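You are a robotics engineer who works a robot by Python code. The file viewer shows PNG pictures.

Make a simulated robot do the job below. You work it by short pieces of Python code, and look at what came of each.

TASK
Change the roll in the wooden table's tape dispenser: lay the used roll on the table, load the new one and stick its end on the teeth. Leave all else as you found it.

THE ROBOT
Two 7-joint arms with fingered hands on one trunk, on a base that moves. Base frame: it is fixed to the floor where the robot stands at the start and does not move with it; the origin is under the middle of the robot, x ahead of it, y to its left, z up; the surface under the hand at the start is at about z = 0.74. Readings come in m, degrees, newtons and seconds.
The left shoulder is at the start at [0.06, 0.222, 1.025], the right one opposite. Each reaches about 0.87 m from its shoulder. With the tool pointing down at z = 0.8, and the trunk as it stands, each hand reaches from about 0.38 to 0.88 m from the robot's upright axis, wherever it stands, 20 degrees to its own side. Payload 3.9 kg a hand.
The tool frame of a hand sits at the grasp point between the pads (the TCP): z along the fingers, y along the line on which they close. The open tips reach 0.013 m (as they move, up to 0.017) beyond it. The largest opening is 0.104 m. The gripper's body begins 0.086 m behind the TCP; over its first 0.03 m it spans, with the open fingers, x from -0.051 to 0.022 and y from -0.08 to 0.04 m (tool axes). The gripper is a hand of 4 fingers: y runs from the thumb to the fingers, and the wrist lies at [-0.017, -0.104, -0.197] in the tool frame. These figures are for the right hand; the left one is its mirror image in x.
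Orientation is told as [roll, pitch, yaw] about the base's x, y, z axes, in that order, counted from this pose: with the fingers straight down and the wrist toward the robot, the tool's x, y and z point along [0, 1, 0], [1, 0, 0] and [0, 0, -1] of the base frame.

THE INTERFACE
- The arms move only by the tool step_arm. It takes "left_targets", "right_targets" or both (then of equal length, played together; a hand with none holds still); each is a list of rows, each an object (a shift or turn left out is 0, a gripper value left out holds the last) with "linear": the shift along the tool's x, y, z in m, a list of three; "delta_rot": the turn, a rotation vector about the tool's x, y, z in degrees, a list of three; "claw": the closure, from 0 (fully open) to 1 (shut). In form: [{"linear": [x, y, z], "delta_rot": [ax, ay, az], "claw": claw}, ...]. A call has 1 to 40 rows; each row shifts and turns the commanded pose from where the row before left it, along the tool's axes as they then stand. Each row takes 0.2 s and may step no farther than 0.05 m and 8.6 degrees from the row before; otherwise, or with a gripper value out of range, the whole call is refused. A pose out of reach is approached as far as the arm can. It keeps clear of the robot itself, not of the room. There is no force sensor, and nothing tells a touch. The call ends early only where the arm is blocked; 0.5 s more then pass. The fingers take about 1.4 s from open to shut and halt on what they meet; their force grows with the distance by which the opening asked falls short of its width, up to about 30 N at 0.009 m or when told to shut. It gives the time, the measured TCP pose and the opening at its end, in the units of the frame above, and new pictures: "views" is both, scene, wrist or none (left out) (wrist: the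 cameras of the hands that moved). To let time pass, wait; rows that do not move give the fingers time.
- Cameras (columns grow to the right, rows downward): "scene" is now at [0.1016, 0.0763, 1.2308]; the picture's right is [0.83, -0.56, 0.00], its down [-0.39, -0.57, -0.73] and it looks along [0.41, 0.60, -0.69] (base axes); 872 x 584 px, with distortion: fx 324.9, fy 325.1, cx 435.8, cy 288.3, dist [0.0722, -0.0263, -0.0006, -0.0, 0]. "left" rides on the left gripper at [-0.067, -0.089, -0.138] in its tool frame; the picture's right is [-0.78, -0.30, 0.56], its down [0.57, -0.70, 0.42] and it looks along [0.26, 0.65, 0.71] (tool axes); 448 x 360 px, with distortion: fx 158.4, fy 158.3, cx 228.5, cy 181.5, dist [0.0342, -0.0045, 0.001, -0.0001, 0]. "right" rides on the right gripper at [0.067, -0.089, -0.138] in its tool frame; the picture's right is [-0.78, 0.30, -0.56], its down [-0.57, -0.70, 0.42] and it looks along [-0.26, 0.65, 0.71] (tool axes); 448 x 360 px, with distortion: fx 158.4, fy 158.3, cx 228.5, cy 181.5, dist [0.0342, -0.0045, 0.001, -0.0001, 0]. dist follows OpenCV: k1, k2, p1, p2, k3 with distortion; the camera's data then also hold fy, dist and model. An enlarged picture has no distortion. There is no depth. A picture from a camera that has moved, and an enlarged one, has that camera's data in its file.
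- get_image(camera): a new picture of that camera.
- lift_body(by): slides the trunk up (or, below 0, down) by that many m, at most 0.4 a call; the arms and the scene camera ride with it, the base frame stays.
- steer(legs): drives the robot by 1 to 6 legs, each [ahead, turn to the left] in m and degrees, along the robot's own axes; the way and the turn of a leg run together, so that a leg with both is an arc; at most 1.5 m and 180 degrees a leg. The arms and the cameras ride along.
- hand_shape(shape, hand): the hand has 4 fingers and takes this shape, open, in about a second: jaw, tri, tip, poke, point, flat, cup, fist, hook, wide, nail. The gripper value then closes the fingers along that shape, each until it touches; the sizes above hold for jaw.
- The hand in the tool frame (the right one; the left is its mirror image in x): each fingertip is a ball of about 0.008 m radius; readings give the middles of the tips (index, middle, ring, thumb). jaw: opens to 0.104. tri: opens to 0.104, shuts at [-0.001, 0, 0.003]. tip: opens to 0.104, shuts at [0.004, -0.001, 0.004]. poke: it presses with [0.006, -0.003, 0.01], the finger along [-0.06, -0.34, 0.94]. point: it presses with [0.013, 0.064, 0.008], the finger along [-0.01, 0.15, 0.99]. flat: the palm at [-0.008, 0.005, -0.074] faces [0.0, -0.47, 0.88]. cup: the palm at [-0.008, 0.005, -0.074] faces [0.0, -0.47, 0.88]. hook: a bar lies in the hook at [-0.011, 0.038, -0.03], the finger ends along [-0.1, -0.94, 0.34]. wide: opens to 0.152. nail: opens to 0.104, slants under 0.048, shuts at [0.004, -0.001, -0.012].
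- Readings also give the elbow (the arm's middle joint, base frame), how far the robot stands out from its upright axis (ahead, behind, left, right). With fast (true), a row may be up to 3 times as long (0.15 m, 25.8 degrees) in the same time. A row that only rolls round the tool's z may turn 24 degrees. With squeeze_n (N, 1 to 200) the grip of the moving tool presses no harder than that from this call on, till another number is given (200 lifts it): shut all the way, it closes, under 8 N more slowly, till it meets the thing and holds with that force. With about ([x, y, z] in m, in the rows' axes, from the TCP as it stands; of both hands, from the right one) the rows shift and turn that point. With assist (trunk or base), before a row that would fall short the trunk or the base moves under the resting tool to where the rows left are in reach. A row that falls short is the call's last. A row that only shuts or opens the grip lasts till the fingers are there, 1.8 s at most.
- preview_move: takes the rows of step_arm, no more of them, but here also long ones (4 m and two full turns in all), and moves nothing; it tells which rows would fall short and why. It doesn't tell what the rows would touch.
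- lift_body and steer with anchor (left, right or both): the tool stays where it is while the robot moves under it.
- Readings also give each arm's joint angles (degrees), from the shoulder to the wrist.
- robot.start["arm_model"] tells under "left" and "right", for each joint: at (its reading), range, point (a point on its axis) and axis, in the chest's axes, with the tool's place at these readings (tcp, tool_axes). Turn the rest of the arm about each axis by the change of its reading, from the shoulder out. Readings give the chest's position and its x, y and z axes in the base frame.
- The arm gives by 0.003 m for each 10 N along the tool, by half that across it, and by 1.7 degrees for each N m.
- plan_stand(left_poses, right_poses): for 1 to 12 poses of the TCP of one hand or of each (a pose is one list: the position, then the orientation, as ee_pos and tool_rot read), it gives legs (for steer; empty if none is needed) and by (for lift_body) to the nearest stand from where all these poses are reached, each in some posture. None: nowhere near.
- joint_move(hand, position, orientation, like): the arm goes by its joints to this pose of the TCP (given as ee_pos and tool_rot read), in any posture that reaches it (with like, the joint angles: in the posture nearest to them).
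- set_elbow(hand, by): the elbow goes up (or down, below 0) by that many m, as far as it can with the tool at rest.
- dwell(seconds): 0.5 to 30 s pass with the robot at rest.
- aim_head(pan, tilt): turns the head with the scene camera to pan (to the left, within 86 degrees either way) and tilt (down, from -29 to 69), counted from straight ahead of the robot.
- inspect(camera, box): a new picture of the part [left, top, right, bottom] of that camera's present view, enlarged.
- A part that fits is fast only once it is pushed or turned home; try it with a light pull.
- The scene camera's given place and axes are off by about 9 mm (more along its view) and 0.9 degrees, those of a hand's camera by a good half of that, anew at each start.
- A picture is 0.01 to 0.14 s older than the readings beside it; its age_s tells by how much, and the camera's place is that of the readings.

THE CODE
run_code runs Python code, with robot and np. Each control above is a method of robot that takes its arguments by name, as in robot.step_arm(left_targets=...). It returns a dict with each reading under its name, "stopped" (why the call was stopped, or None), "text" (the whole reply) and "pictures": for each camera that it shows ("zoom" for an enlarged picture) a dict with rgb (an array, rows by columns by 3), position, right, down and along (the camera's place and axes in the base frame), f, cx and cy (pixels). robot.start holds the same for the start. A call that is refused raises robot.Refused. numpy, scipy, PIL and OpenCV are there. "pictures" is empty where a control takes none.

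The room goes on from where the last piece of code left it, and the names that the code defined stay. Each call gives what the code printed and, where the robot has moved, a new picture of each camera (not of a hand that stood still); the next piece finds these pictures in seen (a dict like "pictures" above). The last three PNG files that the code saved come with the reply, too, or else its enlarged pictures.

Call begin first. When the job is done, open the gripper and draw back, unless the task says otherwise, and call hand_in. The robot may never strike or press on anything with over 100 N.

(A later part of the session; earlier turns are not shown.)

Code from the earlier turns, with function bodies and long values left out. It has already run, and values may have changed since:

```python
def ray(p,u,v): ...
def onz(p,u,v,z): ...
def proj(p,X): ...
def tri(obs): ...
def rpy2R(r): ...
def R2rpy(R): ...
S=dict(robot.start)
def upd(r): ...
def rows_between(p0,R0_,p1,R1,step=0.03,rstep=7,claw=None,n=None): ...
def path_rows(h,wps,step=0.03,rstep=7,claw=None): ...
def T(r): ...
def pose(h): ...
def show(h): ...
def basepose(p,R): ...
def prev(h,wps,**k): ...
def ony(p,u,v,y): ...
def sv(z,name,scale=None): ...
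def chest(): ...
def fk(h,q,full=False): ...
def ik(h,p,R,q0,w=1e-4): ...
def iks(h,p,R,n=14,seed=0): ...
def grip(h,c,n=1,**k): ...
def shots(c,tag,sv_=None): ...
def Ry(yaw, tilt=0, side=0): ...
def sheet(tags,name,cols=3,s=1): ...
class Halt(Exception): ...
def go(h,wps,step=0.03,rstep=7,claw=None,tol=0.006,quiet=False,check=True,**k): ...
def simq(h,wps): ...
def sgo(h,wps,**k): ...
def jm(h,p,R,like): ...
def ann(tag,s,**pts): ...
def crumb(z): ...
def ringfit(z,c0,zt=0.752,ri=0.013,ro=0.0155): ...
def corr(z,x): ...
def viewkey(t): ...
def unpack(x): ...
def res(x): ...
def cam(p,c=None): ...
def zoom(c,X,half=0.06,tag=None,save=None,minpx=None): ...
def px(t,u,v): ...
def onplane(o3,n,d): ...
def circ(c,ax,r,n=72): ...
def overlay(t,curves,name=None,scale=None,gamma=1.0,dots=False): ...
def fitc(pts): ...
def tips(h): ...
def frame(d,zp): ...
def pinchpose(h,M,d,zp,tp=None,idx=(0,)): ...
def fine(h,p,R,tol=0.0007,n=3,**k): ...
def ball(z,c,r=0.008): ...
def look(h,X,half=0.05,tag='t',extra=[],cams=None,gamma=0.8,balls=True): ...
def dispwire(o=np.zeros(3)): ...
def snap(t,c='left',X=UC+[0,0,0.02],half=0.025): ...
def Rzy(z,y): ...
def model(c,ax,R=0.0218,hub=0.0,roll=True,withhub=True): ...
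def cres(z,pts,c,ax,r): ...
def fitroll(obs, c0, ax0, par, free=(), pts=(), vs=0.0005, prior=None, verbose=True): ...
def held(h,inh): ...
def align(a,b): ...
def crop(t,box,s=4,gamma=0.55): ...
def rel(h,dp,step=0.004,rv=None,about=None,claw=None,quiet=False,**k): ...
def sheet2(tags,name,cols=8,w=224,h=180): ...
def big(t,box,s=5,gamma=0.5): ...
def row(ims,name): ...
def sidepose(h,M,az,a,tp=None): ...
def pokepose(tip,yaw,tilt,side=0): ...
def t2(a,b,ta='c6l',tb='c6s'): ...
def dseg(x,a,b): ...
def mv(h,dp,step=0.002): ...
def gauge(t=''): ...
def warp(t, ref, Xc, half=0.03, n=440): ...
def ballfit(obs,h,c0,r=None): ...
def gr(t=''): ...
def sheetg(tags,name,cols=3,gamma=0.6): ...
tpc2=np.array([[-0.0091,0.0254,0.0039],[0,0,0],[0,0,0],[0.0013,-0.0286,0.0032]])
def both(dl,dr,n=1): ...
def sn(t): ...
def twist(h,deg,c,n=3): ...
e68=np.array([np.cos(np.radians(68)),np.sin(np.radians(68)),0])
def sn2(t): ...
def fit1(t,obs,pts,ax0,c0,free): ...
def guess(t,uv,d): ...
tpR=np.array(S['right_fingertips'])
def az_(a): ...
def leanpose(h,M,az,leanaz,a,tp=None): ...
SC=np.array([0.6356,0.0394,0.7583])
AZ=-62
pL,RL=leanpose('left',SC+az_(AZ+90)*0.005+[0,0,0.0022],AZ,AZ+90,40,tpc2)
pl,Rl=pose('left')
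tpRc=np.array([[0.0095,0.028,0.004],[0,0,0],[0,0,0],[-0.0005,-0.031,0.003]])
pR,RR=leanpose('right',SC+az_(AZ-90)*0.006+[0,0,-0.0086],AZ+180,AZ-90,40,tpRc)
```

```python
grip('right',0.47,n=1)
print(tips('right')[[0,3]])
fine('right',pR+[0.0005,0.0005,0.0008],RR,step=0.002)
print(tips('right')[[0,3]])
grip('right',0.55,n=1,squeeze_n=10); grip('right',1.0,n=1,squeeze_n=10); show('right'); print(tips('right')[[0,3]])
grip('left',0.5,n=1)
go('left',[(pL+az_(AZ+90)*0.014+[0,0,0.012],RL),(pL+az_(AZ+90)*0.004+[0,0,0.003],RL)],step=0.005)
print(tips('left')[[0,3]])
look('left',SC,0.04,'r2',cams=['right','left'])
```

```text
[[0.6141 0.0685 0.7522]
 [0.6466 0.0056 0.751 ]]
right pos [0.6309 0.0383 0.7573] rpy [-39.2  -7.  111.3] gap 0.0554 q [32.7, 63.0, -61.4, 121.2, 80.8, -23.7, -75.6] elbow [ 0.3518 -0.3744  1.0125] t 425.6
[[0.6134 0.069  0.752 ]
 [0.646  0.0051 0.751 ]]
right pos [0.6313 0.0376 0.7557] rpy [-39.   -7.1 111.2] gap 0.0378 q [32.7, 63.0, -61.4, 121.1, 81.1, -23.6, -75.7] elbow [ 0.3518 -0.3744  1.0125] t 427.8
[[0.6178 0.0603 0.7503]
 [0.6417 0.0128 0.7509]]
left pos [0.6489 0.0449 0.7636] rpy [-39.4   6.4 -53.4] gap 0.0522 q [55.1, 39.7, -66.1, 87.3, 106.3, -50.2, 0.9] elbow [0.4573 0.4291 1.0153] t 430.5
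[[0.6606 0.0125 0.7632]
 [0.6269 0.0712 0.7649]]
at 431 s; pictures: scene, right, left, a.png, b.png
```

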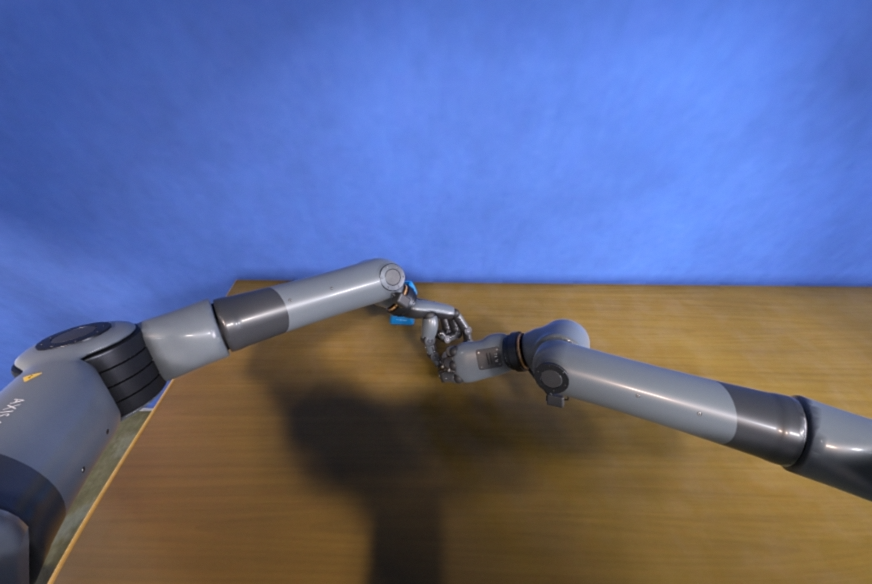

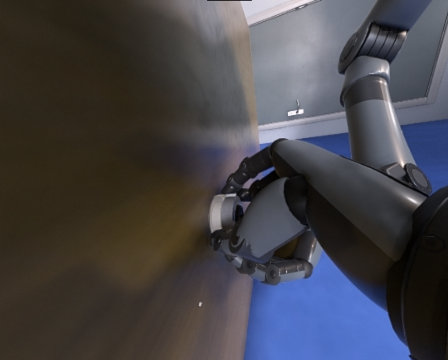

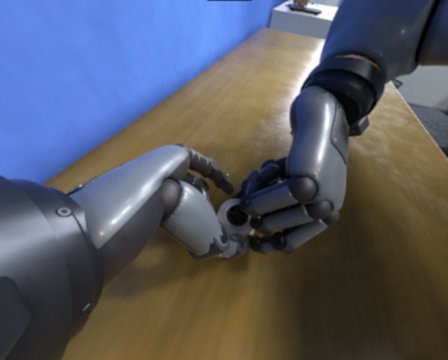

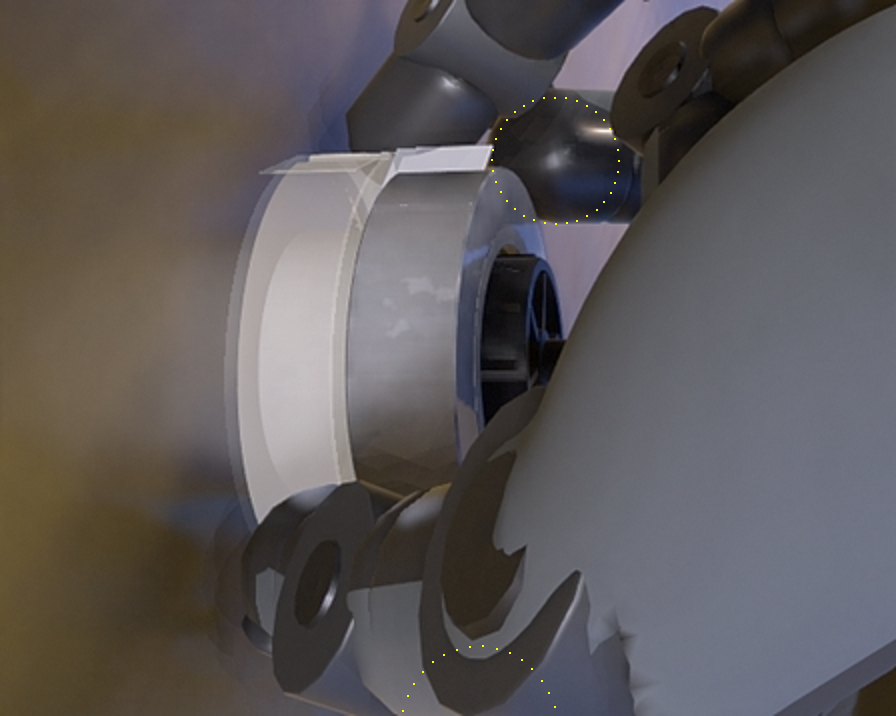

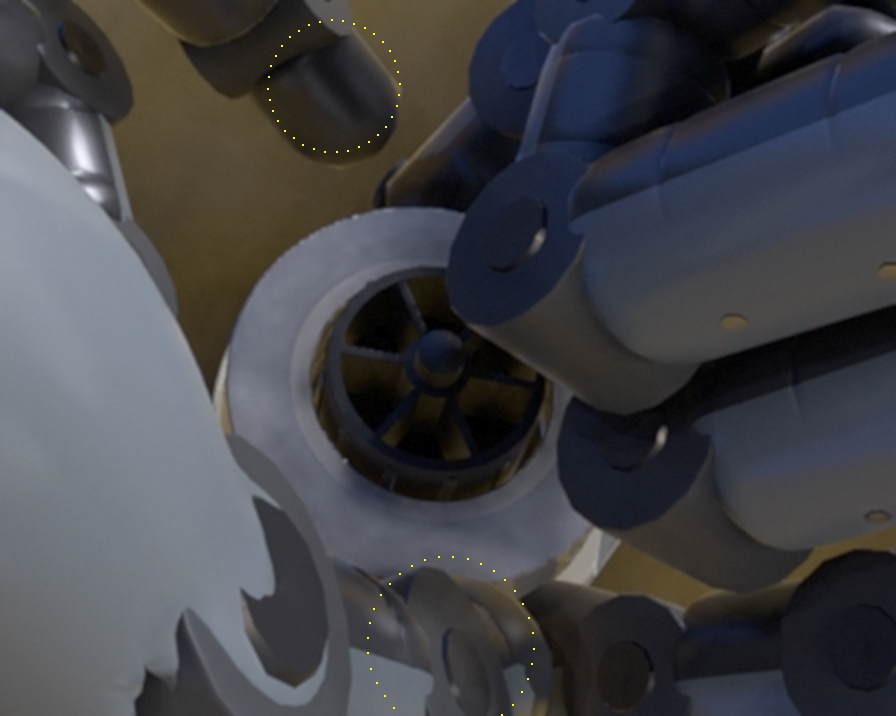

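```python
P=onz(*px('r2_l',441,350),0.772); print(P, tri([px('r2_l',441,350),px('r2_r',565,355)]))
SC=np.array([P[0],P[1],0.7583]); tr=tips('right'); print('right offset',(SC-(tr[0]+tr[3])/2)@az_(AZ+90), np.linalg.norm((tr[[0,3]]-SC)[:,:2],axis=1))
pL,RL=leanpose('left',SC+az_(AZ+90)*0.0025+[0,0,0.0022],AZ,AZ+90,40,tpc2)
fine('left',pL,RL,step=0.002); print(tips('left')[[0,3]])
grip('left',0.6,n=1,squeeze_n=15); grip('left',1.0,n=1,squeeze_n=15); show('left'); print(tips('left')[[0,3]],tips('right')[[0,3]])
look('left',SC,0.04,'r3',cams=['right','left'],balls=False)
```

```text
[0.6374 0.0456 0.772 ] (array([0.6374, 0.0443, 0.7696]), [4.511384471984893e-05, 4.5113844719870156e-05])
right offset 0.01013988662447259 [0.0253 0.0331]
left pos [0.6449 0.0472 0.761 ] rpy [-39.4   6.4 -53.5] gap 0.0522 q [54.4, 40.4, -66.0, 88.3, 106.0, -49.9, 0.9] elbow [0.4546 0.4303 1.0093] t 433.1
[[0.6566 0.0147 0.7606]
 [0.623  0.0734 0.7623]]
left pos [0.6461 0.0491 0.7622] rpy [-39.6   6.3 -53.3] gap 0.0371 q [54.4, 40.4, -66.0, 88.3, 106.0, -49.9, 1.0] elbow [0.4529 0.431  1.0118] t 435.3
[[0.6544 0.0224 0.7622]
 [0.6287 0.0709 0.7628]] [[0.6174 0.0612 0.7508]
 [0.6432 0.013  0.7501]]
at 435 s; pictures: scene, left, a.png, b.png
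```

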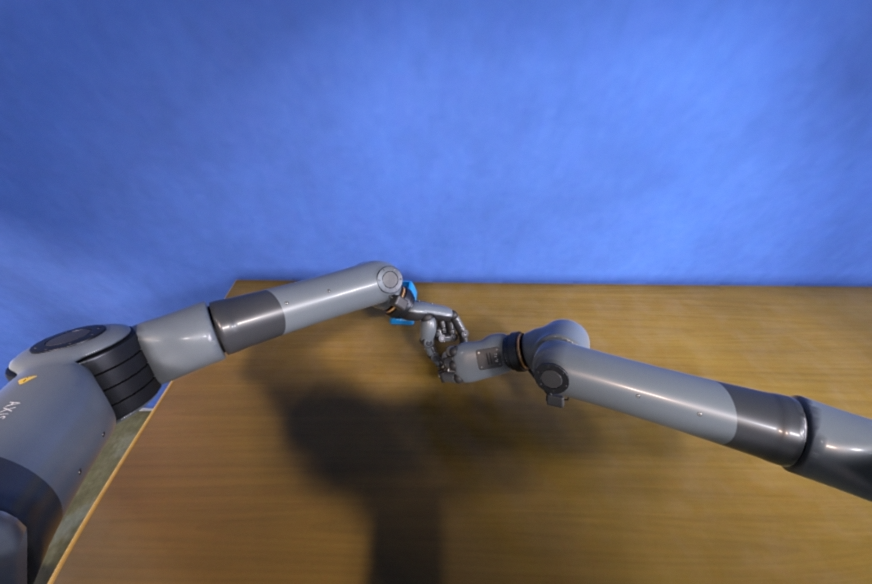

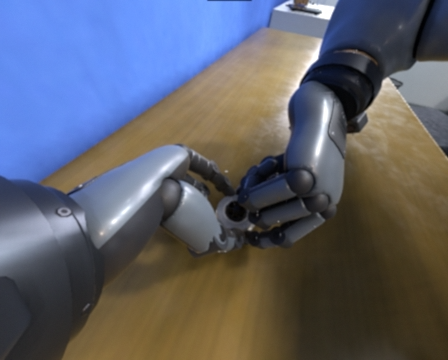

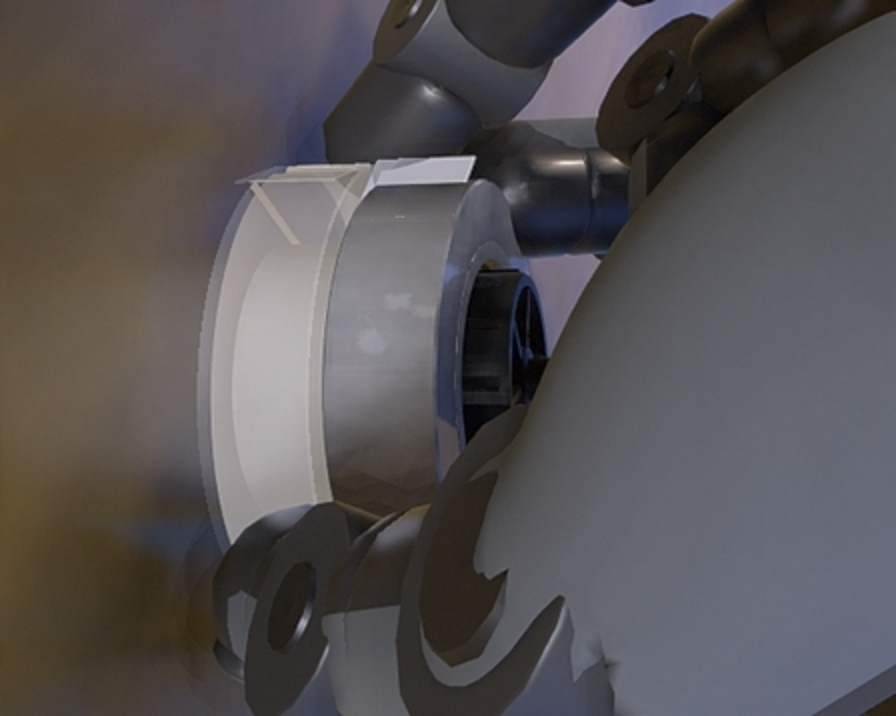

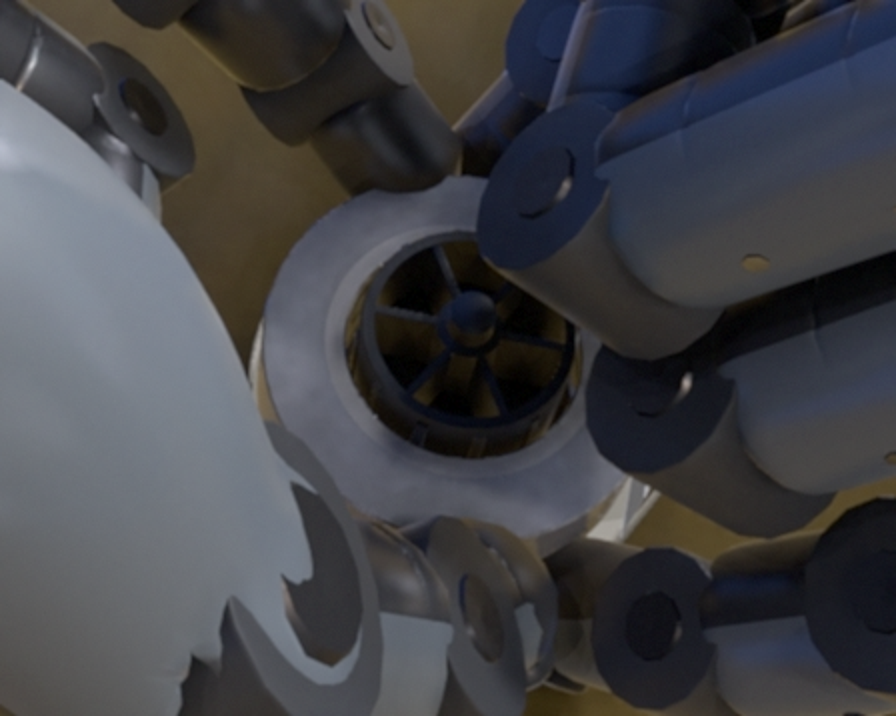

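```python
CM={'left':pose('left')[0].copy(),'right':pose('right')[0].copy()}
X=SC.copy(); tg=[]; tl=[]
for i in range(4):
    both([0,0,0.0013],[0,0,-0.0002]); gauge(); zoom('right',X,0.03,'s%dr'%i); tg.append('s%dr'%i)
sheetg(tg,'a.png',4,0.55)
```

```text
L [2.2 1.1 0.4] z 0.7631 tips [0.7631 0.7637] | R [ 0.3 -0.1 -0.4] tip [0.6171 0.0613 0.751 ]
 L [0.8 0.8 0.7] z 0.7641 tips [0.764  0.7647] | R [ 0.1  0.1 -0.4] tip [0.6172 0.0611 0.7508]
 L [0.8 0.9 0.6] z 0.7655 tips [0.7655 0.7661] | R [ 0.4  0.3 -0.5] tip [0.6166 0.06   0.75  ]
 L [0.5 1.2 1.4] z 0.766 tips [0.7657 0.7666] | R [ 0.4  0.4 -0.9] tip [0.6166 0.0599 0.7502]
at 438 s; pictures: scene, left, a.png
```

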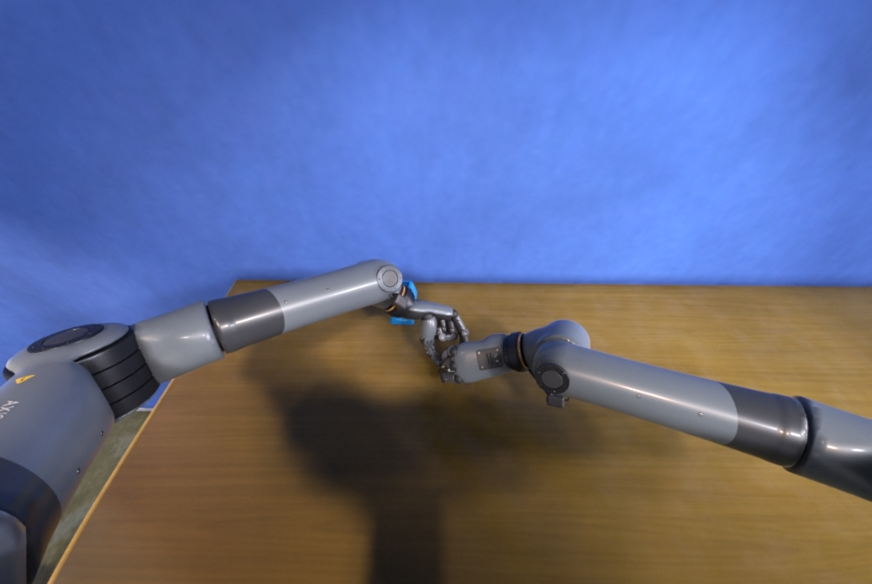

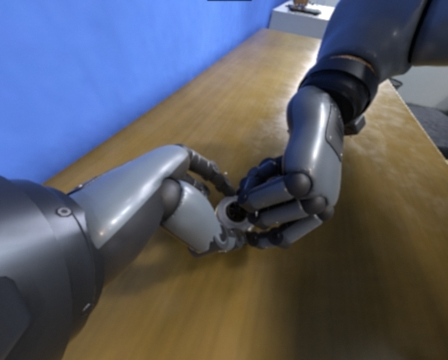

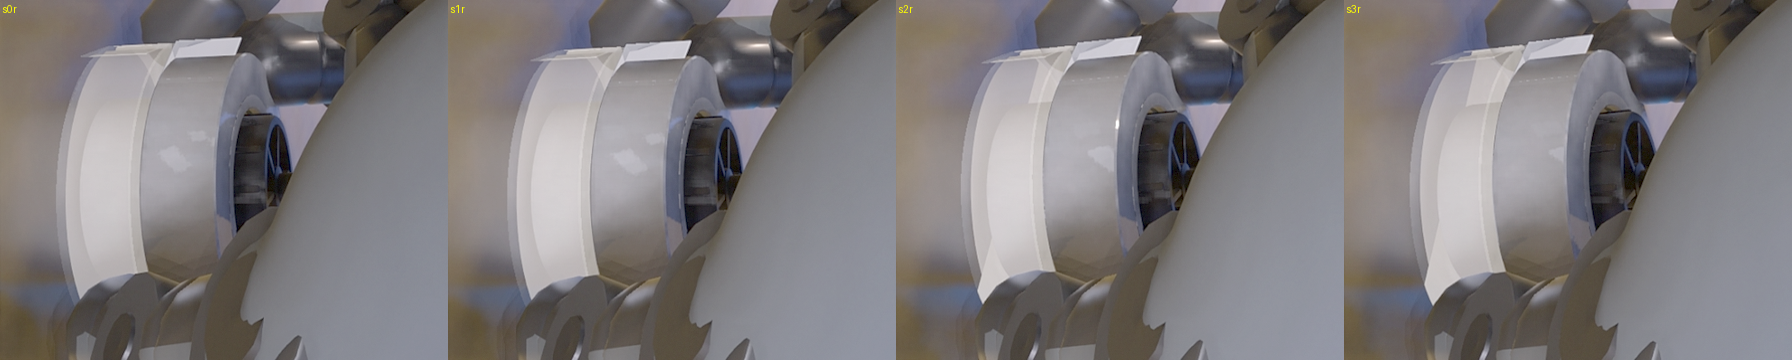

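```python
grip('right',1.0,n=1,squeeze_n=20); grip('left',1.0,n=1,squeeze_n=22); gauge()
tg=[]
for i in range(4):
    if i: both([0,0,0.0013],[0,0,-0.0003]); gauge()
    zoom('right',X,0.03,'t%dr'%i); tg.append('t%dr'%i)
sheetg(tg,'a.png',4,0.55)
zoom('left',X,0.035,'t3l'); overlay('t3l',[],'b.png',gamma=0.55)
```

```text
L [ 0.1 -0.3 -0.3] z 0.7677 tips [0.7674 0.7683] | R [ 2.3 -0.3  0.9] tip [0.6171 0.0565 0.7488]
 L [-1.2  1.2 -0.2] z 0.7689 tips [0.7686 0.7696] | R [ 2.3 -0.3  0.6] tip [0.6171 0.0564 0.7488]
 L [-1.6 -0.3 -1.6] z 0.7716 tips [0.7708 0.7722] | R [2.3 0.  0.6] tip [0.6182 0.0529 0.7484]
 L [-1.  -0.5 -1.2] z 0.7725 tips [0.7718 0.7727] | R [2.4 0.2 0.3] tip [0.6181 0.0527 0.7485]
at 441 s; pictures: scene, right, left, a.png, b.png
```

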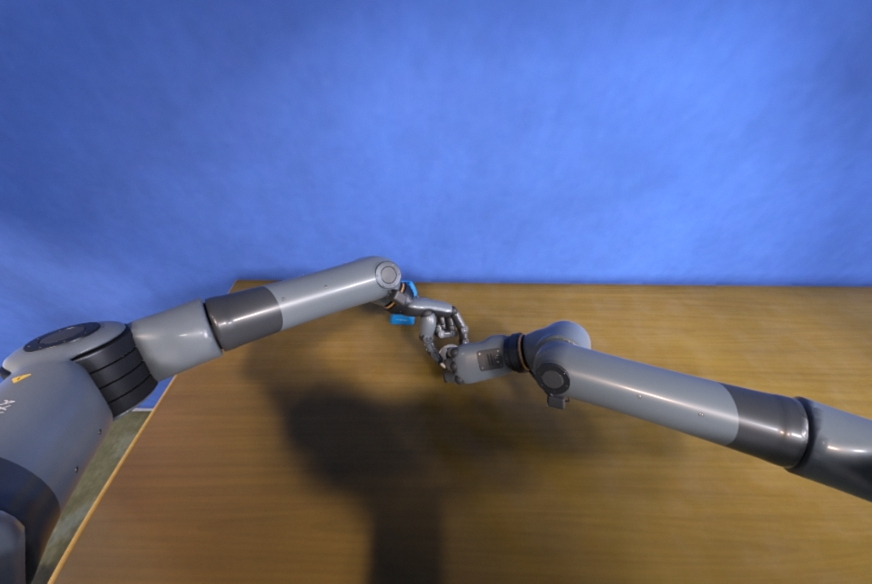

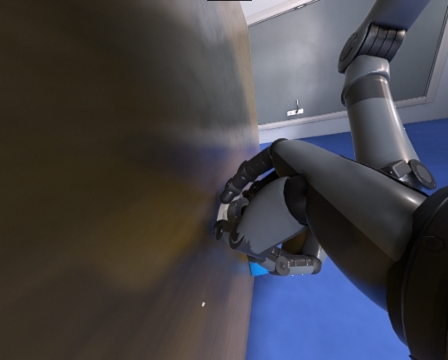

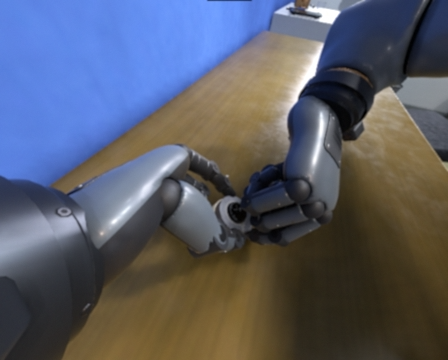

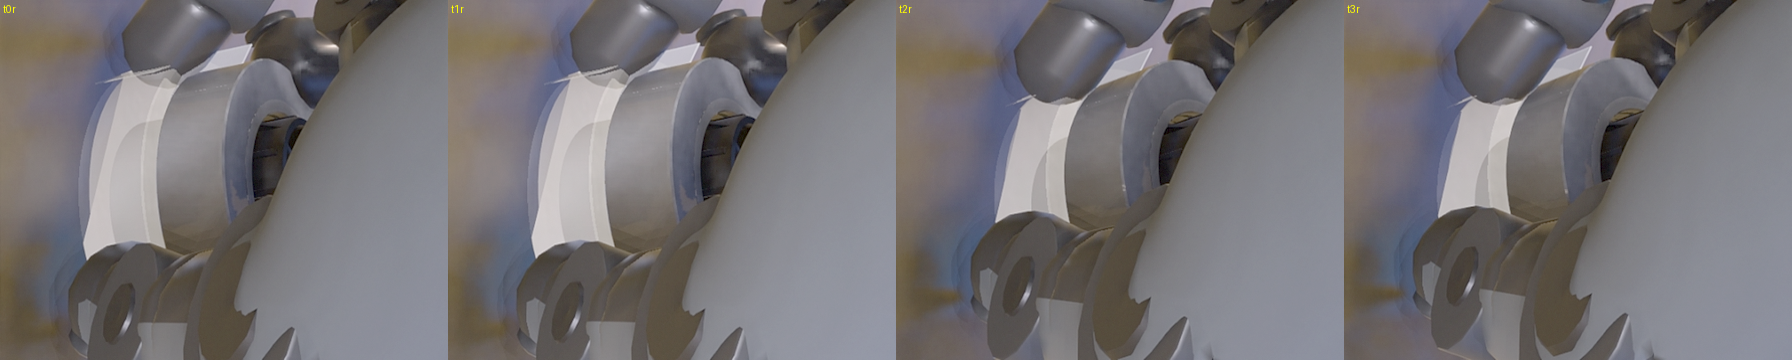

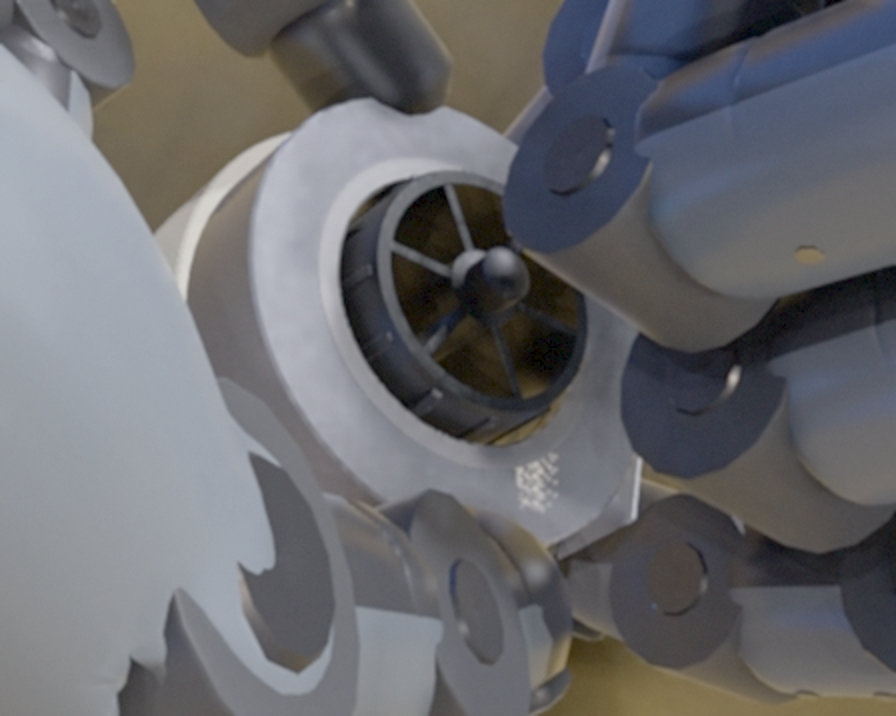

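```python
grip('right',0.45,n=1,squeeze_n=12)
mv('right',az_(AZ-90)*0.012+[0,0,0.004],0.004); mv('right',az_(AZ-90)*0.035+[0,0,0.02],0.01)
mv('left',[0,0,-0.0098],0.0015); gauge()
zoom('right',X,0.035,'u0r'); overlay('u0r',[],'a.png',gamma=0.55)
zoom('left',X,0.035,'u0l'); overlay('u0l',[],'b.png',gamma=0.55)
```

```text
L [2.3 0.8 0.5] z 0.761 tips [0.7615 0.7624] | R [-0.5 -0.9  0.5] tip [0.5724 0.0489 0.7725]
at 448 s; pictures: scene, right, left, a.png, b.png
```

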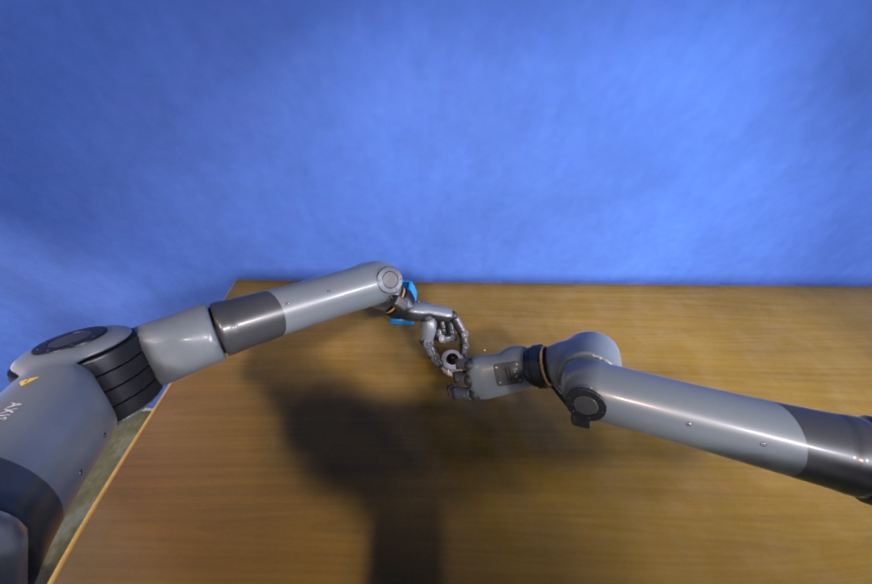

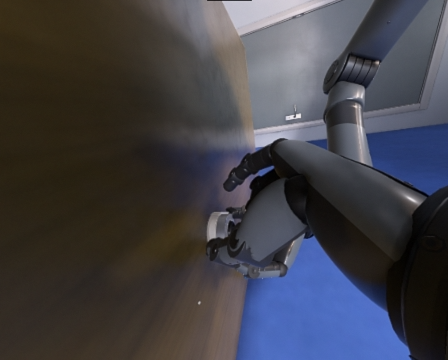

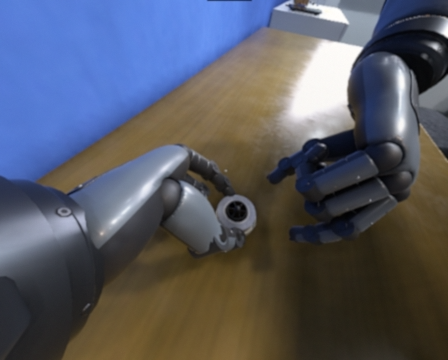

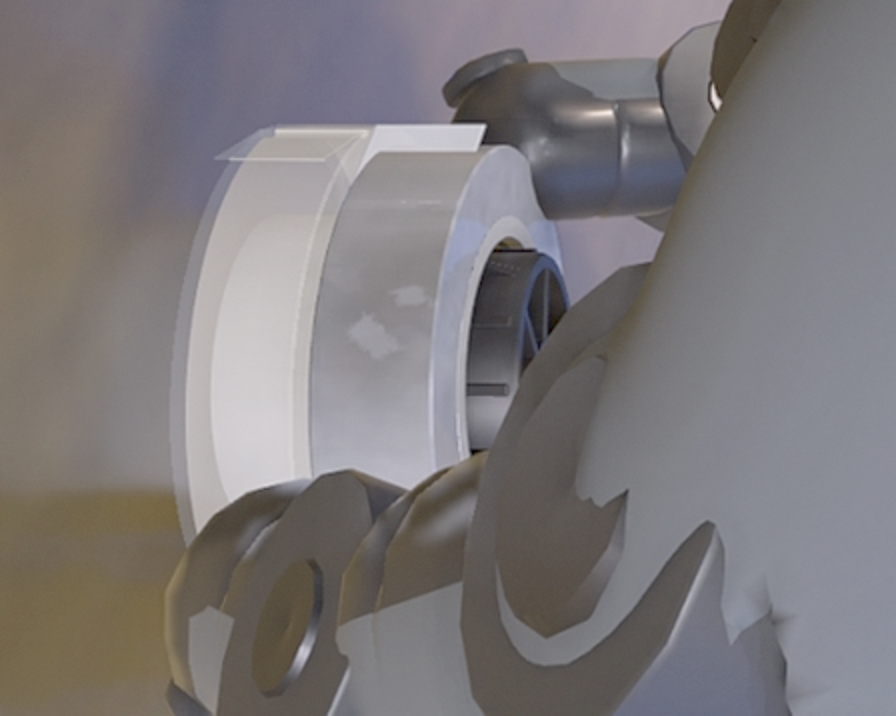

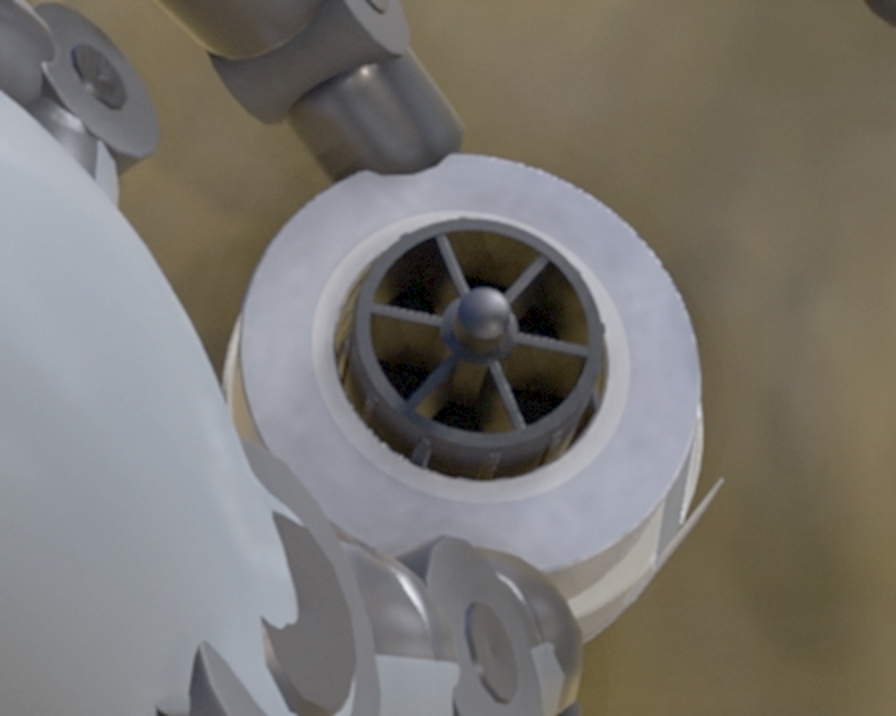

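```python
grip('left',0.45,n=1,squeeze_n=12); mv('left',[0,0,0.035],0.01)
go('right',[(np.array([0.60,-0.06,0.83]),Ry(80,20))])
def oppose(th,phi,h,lean=0):
    # axis a tilted th from vertical toward +v ; phi: closing axis angle from +u toward 'up in the plane'
    a=np.array([0,np.sin(np.radians(th)),np.cos(np.radians(th))]); up=np.array([0,-np.cos(np.radians(th)),np.sin(np.radians(th))])
    y=np.cos(np.radians(phi))*np.array([1.,0,0])+np.sin(np.radians(phi))*up
    return Rzy(-a if h=='left' else a,y)
M=np.array([0.62,0.07,0.90])
for th in (75,90):
    for h,phis in (('left',(30,0,-30,-60)),('right',(60,30,0,-30,-60,-90))):
        for phi in phis:
            R=oppose(th,phi,h); p,R0=pose(h); o=simq(h,[(np.array([M[0],p[1],0.9]),R0),(M,R)]); q,e=o[-1]
            print(th,h,phi,np.round(q),round(max(x for _,x in o),4),fk(h,q,True)[2][3].round(2),'maxflex',max(x[3] for x,_ in o).round())
```

```text
right pos [ 0.6004 -0.0607  0.8298] rpy [  0.1 -20.2  80.3] gap 0.058 q [29.4, 81.3, -43.2, 121.6, 125.6, -39.1, -61.4] elbow [ 0.3094 -0.4147  1.0883] t 452.8
75 left 30 [-10. -10.  -5. 122.  72. -63. -10.] 0.1071 [0.19 0.25 0.84] maxflex 122.0
75 left 0 [ 45.  71. -65. 128. 163.  14. -10.] 0.9892 [0.37 0.55 1.07] maxflex 128.0
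75 left -30 [  9.  44. -37. 133.  36. -46. 112.] 1.0571 [0.28 0.49 0.91] maxflex 133.0
75 left -60 [ 133.   41. -146.  132.  132.   21.  124.] 0.3786 [0.44 0.34 1.35] maxflex 132.0
75 right 60 [  6.  18. -16.  84. 163. -67. -81.] 0.552 [ 0.27 -0.22  0.85] maxflex 85.0
75 right 30 [ -3.  21. -16. 101. 153. -44. -49.] 0.3432 [ 0.22 -0.24  0.85] maxflex 143.0
75 right 0 [  85.   50. -133.  120.  105.   77.   71.] 0.2249 [ 0.48 -0.28  1.14] maxflex 143.0
75 right -30 [ 20.  64. -45. 120. 163.  -6.  17.] 0.0356 [ 0.31 -0.39  1.  ] maxflex 120.0
75 right -60 [ 51.  75. -72. 121. 163. -12.  57.] 0.5239 [ 0.37 -0.39  1.1 ] maxflex 121.0
75 right -90 [  3. -22. -11. 131. 163. 114. -74.] 1.0605 [ 0.25 -0.03  0.86] maxflex 133.0
90 left 30 [  4.  37. -26. 109. 156. -27. -51.] 1.3116 [0.26 0.47 0.89] maxflex 109.0
90 left 0 [ 154.  -22. -146.  137.   31.  -77.  -65.] 1.3378 [0.33 0.05 1.28] maxflex 137.0
90 left -30 [ 19.  60. -56. 125.  12. -11. 151.] 0.0 [0.3  0.54 0.98] maxflex 135.0
90 left -60 [  4.  24. -22. 129.  56. -69. 115.] 0.0 [0.26 0.41 0.86] maxflex 129.0
90 right 60 [  6.  28. -18.  95. 157. -55. -78.] 0.0 [ 0.27 -0.27  0.87] maxflex 125.0
90 right 30 [  4.  41. -25. 108. 163. -29. -55.] 0.0015 [ 0.26 -0.32  0.9 ] maxflex 108.0
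90 right 0 [  96.   55. -137.  127.  113.   65.   62.] 0.9859 [ 0.47 -0.29  1.19] maxflex 142.0
90 right -30 [ 107.   59. -138.  132.  123.   44.   85.] 1.0906 [ 0.46 -0.29  1.24] maxflex 143.0
90 right -60 [ 16.  58. -36. 132.  70. -40. 127.] 0.0001 [ 0.3  -0.37  0.97] maxflex 140.0
90 right -90 [  98.   70. -111.  118.  163.  -25.   97.] 0.0002 [ 0.43 -0.33  1.22] maxflex 118.0
at 453 s; pictures: scene, right, left
```

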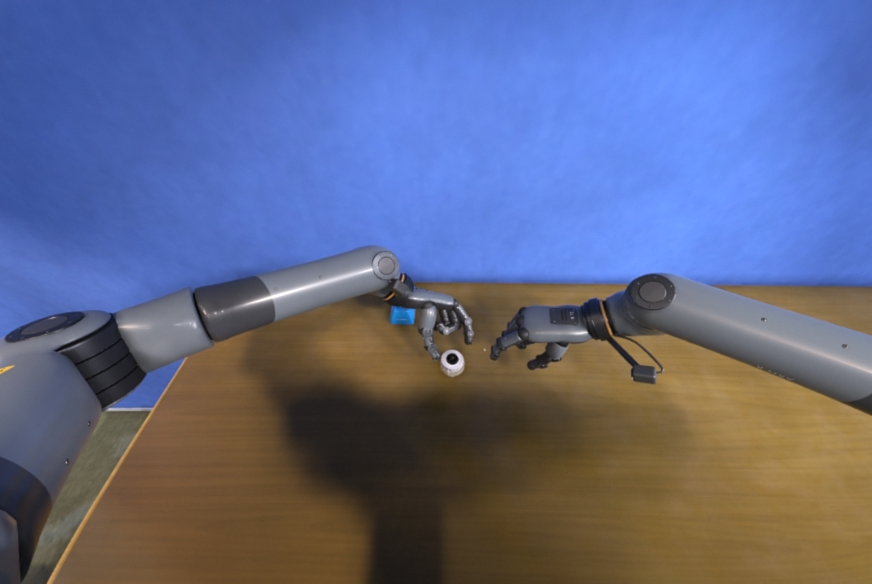

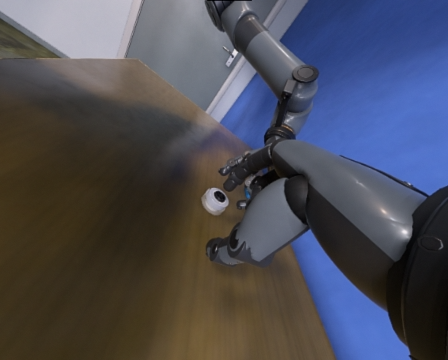

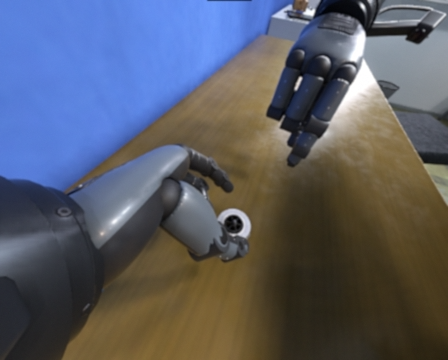

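```python
def chk(h,wps,lab=''):
    o=simq(h,wps); q,e=o[-1]
    print(lab,h,np.round(q),'err',round(max(x for _,x in o),4),'elb',fk(h,q,True)[2][3].round(2),'maxflex',max(x[3] for x,_ in o).round(),'min|q6|',min(abs(x[5]) for x,_ in o).round())
for M in (np.array([0.66,0.05,0.85]),np.array([0.70,0.03,0.86])):
  for psi in (0,20):
    for th in (50,60):
        RL=Ry(-90+psi,th); chk('left',[(np.array([0.64,0.05,0.80]),Ry(-90+psi,0)),(M,RL)],'M%.2f psi%d th%d'%(M[0],psi,th))
    d=az_(psi)
    for a in (50,60):
        zp=az_(psi+90)*np.sin(np.radians(a))+np.array([0,0,-1.])*np.cos(np.radians(a))
        p,R=pinchpose('right',M+[0,-0.01,-0.01],d,zp); chk('right',[(p+[0,-0.08,0.02],R),(p,R)],'     a%d'%a)
```

```text
M0.66 psi0 th50 left [ 109.   -6. -146.  107.   28. -114.  142.] err 0.1663 elb [0.48 0.15 1.17] maxflex 107.0 min|q6| 105.0
M0.66 psi0 th60 left [  69.   18. -126.   85.  -46. -114.  103.] err 0.0285 elb [0.49 0.32 1.02] maxflex 105.0 min|q6| 105.0
     a50 right [ 110.   57. -133.  124.  163.   29.   20.] err 0.0287 elb [ 0.46 -0.27  1.26] maxflex 125.0 min|q6| 12.0
     a60 right [  81.   72. -105.  122.  163.   19.    4.] err 0.0788 elb [ 0.42 -0.36  1.17] maxflex 123.0 min|q6| 4.0
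M0.66 psi20 th50 left [ 113.  -22. -146.   95.   60. -114.  144.] err 0.0541 elb [0.43 0.09 1.15] maxflex 95.0 min|q6| 108.0
M0.66 psi20 th60 left [ 114.  -21. -146.   98.   57. -114.  144.] err 0.2122 elb [0.43 0.09 1.16] maxflex 98.0 min|q6| 108.0
     a50 right [  91.   68. -111.  112.  162.   -3.   -4.] err 0.0243 elb [ 0.44 -0.33  1.2 ] maxflex 113.0 min|q6| 3.0
     a60 right [ 69.  71. -89. 109. 157. -12.  -4.] err 0.0746 elb [ 0.41 -0.36  1.13] maxflex 109.0 min|q6| 12.0
M0.70 psi0 th50 left [  85.   10. -133.   88.  -15. -114.  115.] err 0.0 elb [0.51 0.26 1.08] maxflex 105.0 min|q6| 105.0
M0.70 psi0 th60 left [  79.   11. -134.   81.  -29. -114.  113.] err 0.0 elb [0.5  0.27 1.05] maxflex 105.0 min|q6| 105.0
     a50 right [ 107.   61. -129.  117.  163.   19.   17.] err 0.0547 elb [ 0.45 -0.29  1.25] maxflex 117.0 min|q6| 5.0
     a60 right [  81.   72. -103.  115.  163.   11.    5.] err 0.1075 elb [ 0.42 -0.36  1.17] maxflex 115.0 min|q6| 2.0
M0.70 psi20 th50 left [ 106.  -17. -146.   85.   48. -114.  134.] err 0.0289 elb [0.46 0.12 1.13] maxflex 91.0 min|q6| 108.0
M0.70 psi20 th60 left [ 106.  -14. -146.   88.   40. -114.  132.] err 0.1775 elb [0.47 0.13 1.14] maxflex 91.0 min|q6| 108.0
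     a50 right [  88.   68. -106.  105.  158.  -10.   -0.] err 0.0514 elb [ 0.44 -0.34  1.19] maxflex 105.0 min|q6| 10.0
     a60 right [ 69.  69. -86. 100. 157. -19.  -3.] err 0.107 elb [ 0.42 -0.36  1.13] maxflex 100.0 min|q6| 19.0
at 453 s; pictures: none, as the robot has not moved
```

```python
for h in ('left','right'):
    show(h); q=np.array(S[h+'_joint angles'],float); p,R=fk(h,q); print(p,R2rpy(R))
for q,e in simq('left',[(np.array([0.64,0.05,0.80]),Ry(-90,0)),(np.array([0.66,0.05,0.85]),Ry(-90,50))]): print(np.round(q),round(e,4))
```

```text
left pos [0.6457 0.0482 0.7943] rpy [-39.7   6.6 -53.3] gap 0.0579 q [56.9, 43.1, -65.3, 92.1, 107.3, -51.0, 4.5] elbow [0.4575 0.4402 1.0296] t 452.8
[0.6454 0.0473 0.7965] [ -55.2198  -67.3796 -113.024 ]
right pos [ 0.6004 -0.0607  0.8298] rpy [  0.1 -20.2  80.3] gap 0.058 q [29.4, 81.3, -43.2, 121.6, 125.6, -39.1, -61.4] elbow [ 0.3094 -0.4147  1.0883] t 452.8
[ 0.5997 -0.0617  0.8308] [ -4.3734 -30.4008 -15.7556]
[  85.   12.  -97.   87.   62. -106.  103.] 0.0
[  87.   14. -106.   98.   48. -105.  109.] 0.0
[  90.   13. -116.  105.   33. -106.  116.] 0.0
[  92.   10. -126.  106.   22. -112.  122.] 0.0
[ 104.   -3. -141.  106.   28. -114.  138.] 0.0
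[ 109.   -6. -146.  107.   28. -114.  142.] 0.1663
at 453 s; pictures: none, as the robot has not moved
```

```python
R0=np.array([[0,1.,0],[1,0,0],[0,0,-1]])
for h in ('left','right'):
    show(h); q=np.array(S[h+'_joint angles'],float); p,R=fk(h,q); print(p,R2rpy(R))
for M in (np.array([0.66,0.05,0.85]),np.array([0.70,0.03,0.86])):
  for psi in (0,20):
    for th in (50,60):
        RL=Ry(-90+psi,th); chk('left',[(np.array([0.64,0.05,0.80]),Ry(-90+psi,0)),(M,RL)],'M%.2f psi%d th%d'%(M[0],psi,th))
    d=az_(psi)
    for a in (50,60):
        zp=az_(psi+90)*np.sin(np.radians(a))+np.array([0,0,-1.])*np.cos(np.radians(a))
        p,R=pinchpose('right',M+[0,-0.01,-0.01],d,zp); chk('right',[(p+[0,-0.08,0.02],R),(p,R)],'     a%d'%a)
```

```text
left pos [0.6457 0.0482 0.7943] rpy [-39.7   6.6 -53.3] gap 0.0579 q [56.9, 43.1, -65.3, 92.1, 107.3, -51.0, 4.5] elbow [0.4575 0.4402 1.0296] t 452.8
[0.6454 0.0473 0.7965] [-39.8706   6.5122 -53.2984]
right pos [ 0.6004 -0.0607  0.8298] rpy [  0.1 -20.2  80.3] gap 0.058 q [29.4, 81.3, -43.2, 121.6, 125.6, -39.1, -61.4] elbow [ 0.3094 -0.4147  1.0883] t 452.8
[ 0.5997 -0.0617  0.8308] [  0.0822 -20.051   80.3045]
M0.66 psi0 th50 left [ 31.  39. -35.  93. 131. -53. -80.] err 0.0 elb [0.38 0.45 0.94] maxflex 106.0 min|q6| 43.0
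M0.66 psi0 th60 left [ 28.  33. -30.  86. 138. -59. -89.] err 0.0001 elb [0.37 0.44 0.92] maxflex 106.0 min|q6| 41.0
     a50 right [ 110.   57. -133.  124.  163.   29.   20.] err 0.0002 elb [ 0.46 -0.27  1.26] maxflex 127.0 min|q6| 6.0
     a60 right [  81.   72. -105.  122.  163.   19.    4.] err 0.0 elb [ 0.42 -0.36  1.17] maxflex 123.0 min|q6| 4.0
M0.66 psi20 th50 left [ 52.  60. -85. 112.  58.  22.   4.] err 0.0 elb [0.41 0.51 1.05] maxflex 117.0 min|q6| 3.0
M0.66 psi20 th60 left [ 47.  57. -84. 106.  52.  34.   6.] err 0.0 elb [0.4  0.5  1.02] maxflex 117.0 min|q6| 8.0
     a50 right [ 49.  71. -72. 119.  73. -17.  64.] err 0.0001 elb [ 0.38 -0.38  1.08] maxflex 120.0 min|q6| 15.0
     a60 right [ 58.  71. -79. 113. 128. -11.  21.] err 0.0 elb [ 0.4  -0.37  1.1 ] maxflex 117.0 min|q6| 11.0
M0.70 psi0 th50 left [ 39.  33. -36.  82. 131. -55. -80.] err 0.0001 elb [0.42 0.43 0.95] maxflex 106.0 min|q6| 45.0
M0.70 psi0 th60 left [ 37.  29. -33.  75. 140. -60. -91.] err 0.0001 elb [0.41 0.41 0.93] maxflex 106.0 min|q6| 43.0
     a50 right [ 24.  59. -46. 120.  37. -34.  92.] err 0.0002 elb [ 0.33 -0.37  0.98] maxflex 123.0 min|q6| 13.0
     a60 right [  82.   72. -104.  115.  161.   12.    7.] err 0.0 elb [ 0.42 -0.36  1.17] maxflex 117.0 min|q6| 1.0
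M0.70 psi20 th50 left [ 27.  38. -37. 104. 112. -27. -63.] err 0.0002 elb [0.36 0.46 0.93] maxflex 115.0 min|q6| 12.0
M0.70 psi20 th60 left [ 54.  51. -86.  99.  55.  35.   9.] err 0.0 elb [0.43 0.48 1.03] maxflex 115.0 min|q6| 10.0
     a50 right [ 59.  71. -77. 112.  99. -17.  44.] err 0.0 elb [ 0.4  -0.37  1.11] maxflex 117.0 min|q6| 17.0
     a60 right [ 54.  68. -69. 105. 129. -21.  18.] err 0.0 elb [ 0.4  -0.37  1.09] maxflex 116.0 min|q6| 21.0
at 453 s; pictures: none, as the robot has not moved
```

```python
def crossR(a,phi,lam,psi):
    # right-hand pinch on a roll with axis a (pointing at the left hand); phi: closing axis in the roll plane from 'ahead' toward 'up'; lam: lean of the hand from the axis
    e1=az_(psi); e1=e1-a*(a@e1); e1/=np.linalg.norm(e1); up=np.cross(e1,a); up*=np.sign(up[2])
    d=np.cos(np.radians(phi))*e1+np.sin(np.radians(phi))*up; s=np.cross(d,a); s*=np.sign(s@up)
    return d,np.cos(np.radians(lam))*a-np.sin(np.radians(lam))*s
for M in (np.array([0.69,0.02,0.85]),):
  for psi in (0,10):
    RL=Ry(-90+psi,58); chk('left',[(np.array([0.64,0.05,0.80]),Ry(-90+psi,0)),(M,RL)],'psi%d'%psi)
    a=-RL[:,2]
    for phi in (-30,-15,0,15,30):
        for lam in (55,70):
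            d,zp=crossR(a,phi,lam,psi); p,R=pinchpose('right',M-a*0.017,d,zp); chk('right',[(p+[0,-0.08,0.02],R),(p,R)],'   phi%d lam%d %s'%(phi,lam,np.round(R2rpy(R))))
```

```text
psi0 left [ 34.  28. -31.  78. 134. -59. -88.] err 0.0001 elb [0.4  0.4  0.92] maxflex 106.0 min|q6| 43.0
   phi-30 lam55 [69. 32. 13.] right [ 54.  67. -68.  99. 131. -35.  41.] err 0.0 elb [ 0.4  -0.37  1.08] maxflex 116.0 min|q6| 35.0
   phi-30 lam70 [53. 31. 11.] right [ 58.  67. -70. 103. 112. -41.  52.] err 0.0 elb [ 0.41 -0.36  1.09] maxflex 118.0 min|q6| 39.0
   phi-15 lam55 [67. 19.  4.] right [ 60.  74. -81. 110. 132. -11.  36.] err 0.0 elb [ 0.39 -0.38  1.11] maxflex 116.0 min|q6| 11.0
   phi-15 lam70 [51. 18.  2.] right [ 54.  73. -74. 116.  79. -22.  77.] err 0.0 elb [ 0.38 -0.38  1.1 ] maxflex 119.0 min|q6| 22.0
   phi0 lam55 [67.  7. -4.] right [ 55.  75. -78. 113. 160.   4.  -1.] err 0.0 elb [ 0.38 -0.39  1.11] maxflex 116.0 min|q6| 2.0
   phi0 lam70 [52.  6. -6.] right [ 20.  62. -45. 121.  38. -30.  91.] err 0.0003 elb [ 0.31 -0.38  0.99] maxflex 123.0 min|q6| 8.0
   phi15 lam55 [ 69.  -6. -12.] right [ 26.  68. -49. 116. 163.  11. -25.] err 0.0 elb [ 0.32 -0.39  1.02] maxflex 116.0 min|q6| 0.0
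   phi15 lam70 [ 54.  -7. -14.] right [  80.   73. -105.  124.  163.   35.   -6.] err 0.0001 elb [ 0.41 -0.36  1.17] maxflex 125.0 min|q6| 4.0
   phi30 lam55 [ 72. -18. -21.] right [  1.  48. -26. 115. 159.   8. -52.] err 0.0 elb [ 0.24 -0.35  0.92] maxflex 116.0 min|q6| 0.0
   phi30 lam70 [ 58. -19. -22.] right [ 16.  61. -41. 124. 162.  33. -48.] err 0.0 elb [ 0.3  -0.38  0.98] maxflex 126.0 min|q6| 6.0
psi10 left [ 27.  30. -31.  90. 129. -46. -85.] err 0.0001 elb [0.37 0.42 0.91] maxflex 110.0 min|q6| 32.0
   phi-30 lam55 [69. 32. 23.] right [ 54.  61. -64.  89. 133. -50.  31.] err 0.0 elb [ 0.42 -0.35  1.07] maxflex 115.0 min|q6| 43.0
   phi-30 lam70 [53. 31. 21.] right [ 59.  61. -66.  93. 118. -52.  38.] err 0.0 elb [ 0.43 -0.34  1.08] maxflex 117.0 min|q6| 41.0
   phi-15 lam55 [67. 19. 14.] right [ 51.  68. -66. 101. 134. -29.  26.] err 0.0 elb [ 0.39 -0.37  1.08] maxflex 115.0 min|q6| 29.0
   phi-15 lam70 [51. 18. 12.] right [ 57.  70. -72. 108. 106. -30.  47.] err 0.0 elb [ 0.4  -0.37  1.1 ] maxflex 118.0 min|q6| 30.0
   phi0 lam55 [67.  7.  6.] right [ 49.  72. -69. 108. 146. -11.   8.] err 0.0 elb [ 0.38 -0.38  1.08] maxflex 115.0 min|q6| 11.0
   phi0 lam70 [52.  6.  4.] right [ 40.  72. -65. 117.  60. -16.  78.] err 0.0001 elb [ 0.36 -0.39  1.06] maxflex 118.0 min|q6| 11.0
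   phi15 lam55 [69. -6. -2.] right [ 31.  69. -52. 109. 161.  -3. -23.] err 0.0 elb [ 0.34 -0.39  1.03] maxflex 115.0 min|q6| 3.0
   phi15 lam70 [54. -7. -4.] right [ 67.  76. -90. 118. 163.  16. -16.] err 0.0 elb [ 0.39 -0.38  1.14] maxflex 118.0 min|q6| 3.0
   phi30 lam55 [ 72. -18. -11.] right [  9.  54. -30. 110. 160.  -3. -45.] err 0.0 elb [ 0.28 -0.36  0.95] maxflex 115.0 min|q6| 3.0
   phi30 lam70 [ 58. -19. -12.] right [ 22.  67. -45. 120. 163.  20. -44.] err 0.0 elb [ 0.32 -0.39  1.01] maxflex 120.0 min|q6| 4.0
at 453 s; pictures: none, as the robot has not moved
```

```python
sgo('left',[(np.array([0.64,0.075,0.83]),Ry(-80,0))])
r=upd(robot.hand_shape(shape='tri',hand='left')); S['left_shape']='tri'
grip('left',0.5,n=1,squeeze_n=12); tpt=np.array(S['left_fingertips']); print(tpt)
def circum(A,B,C):
    a=A-C;b=B-C;n=np.cross(a,b); return C+np.cross((a@a)*b-(b@b)*a,n)/(2*n@n), n/np.linalg.norm(n)
cc_,n_=circum(tpt[0],tpt[1],tpt[3]); print(cc_,n_,np.linalg.norm(tpt[0]-cc_))
for c_,nm in (('left','a.png'),('right','b.png'),('scene','c.png')):
    z=zoom(c_,SC,0.035,'v2'+c_[0]); overlay(z,[],nm,gamma=0.7)
```

```text
left pos [0.6391 0.0755 0.8315] rpy [  0.3  -0.3 -80. ] gap 0.0579 q [62.2, 54.0, -70.7, 115.2, 81.2, -47.2, -9.7] elbow [0.4496 0.4761 1.0744] t 454.7
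[[-0.0094  0.0342  0.0032]
 [ 0.0111  0.0332  0.0044]
 [ 0.0299 -0.0071 -0.0555]
 [-0.0002 -0.0349  0.0028]]
[-0.0008  0.0002  0.0032] [ 0.0591  0.0136 -0.9982] 0.03509466564528442
at 458 s; pictures: scene, left, a.png, b.png, c.png
```

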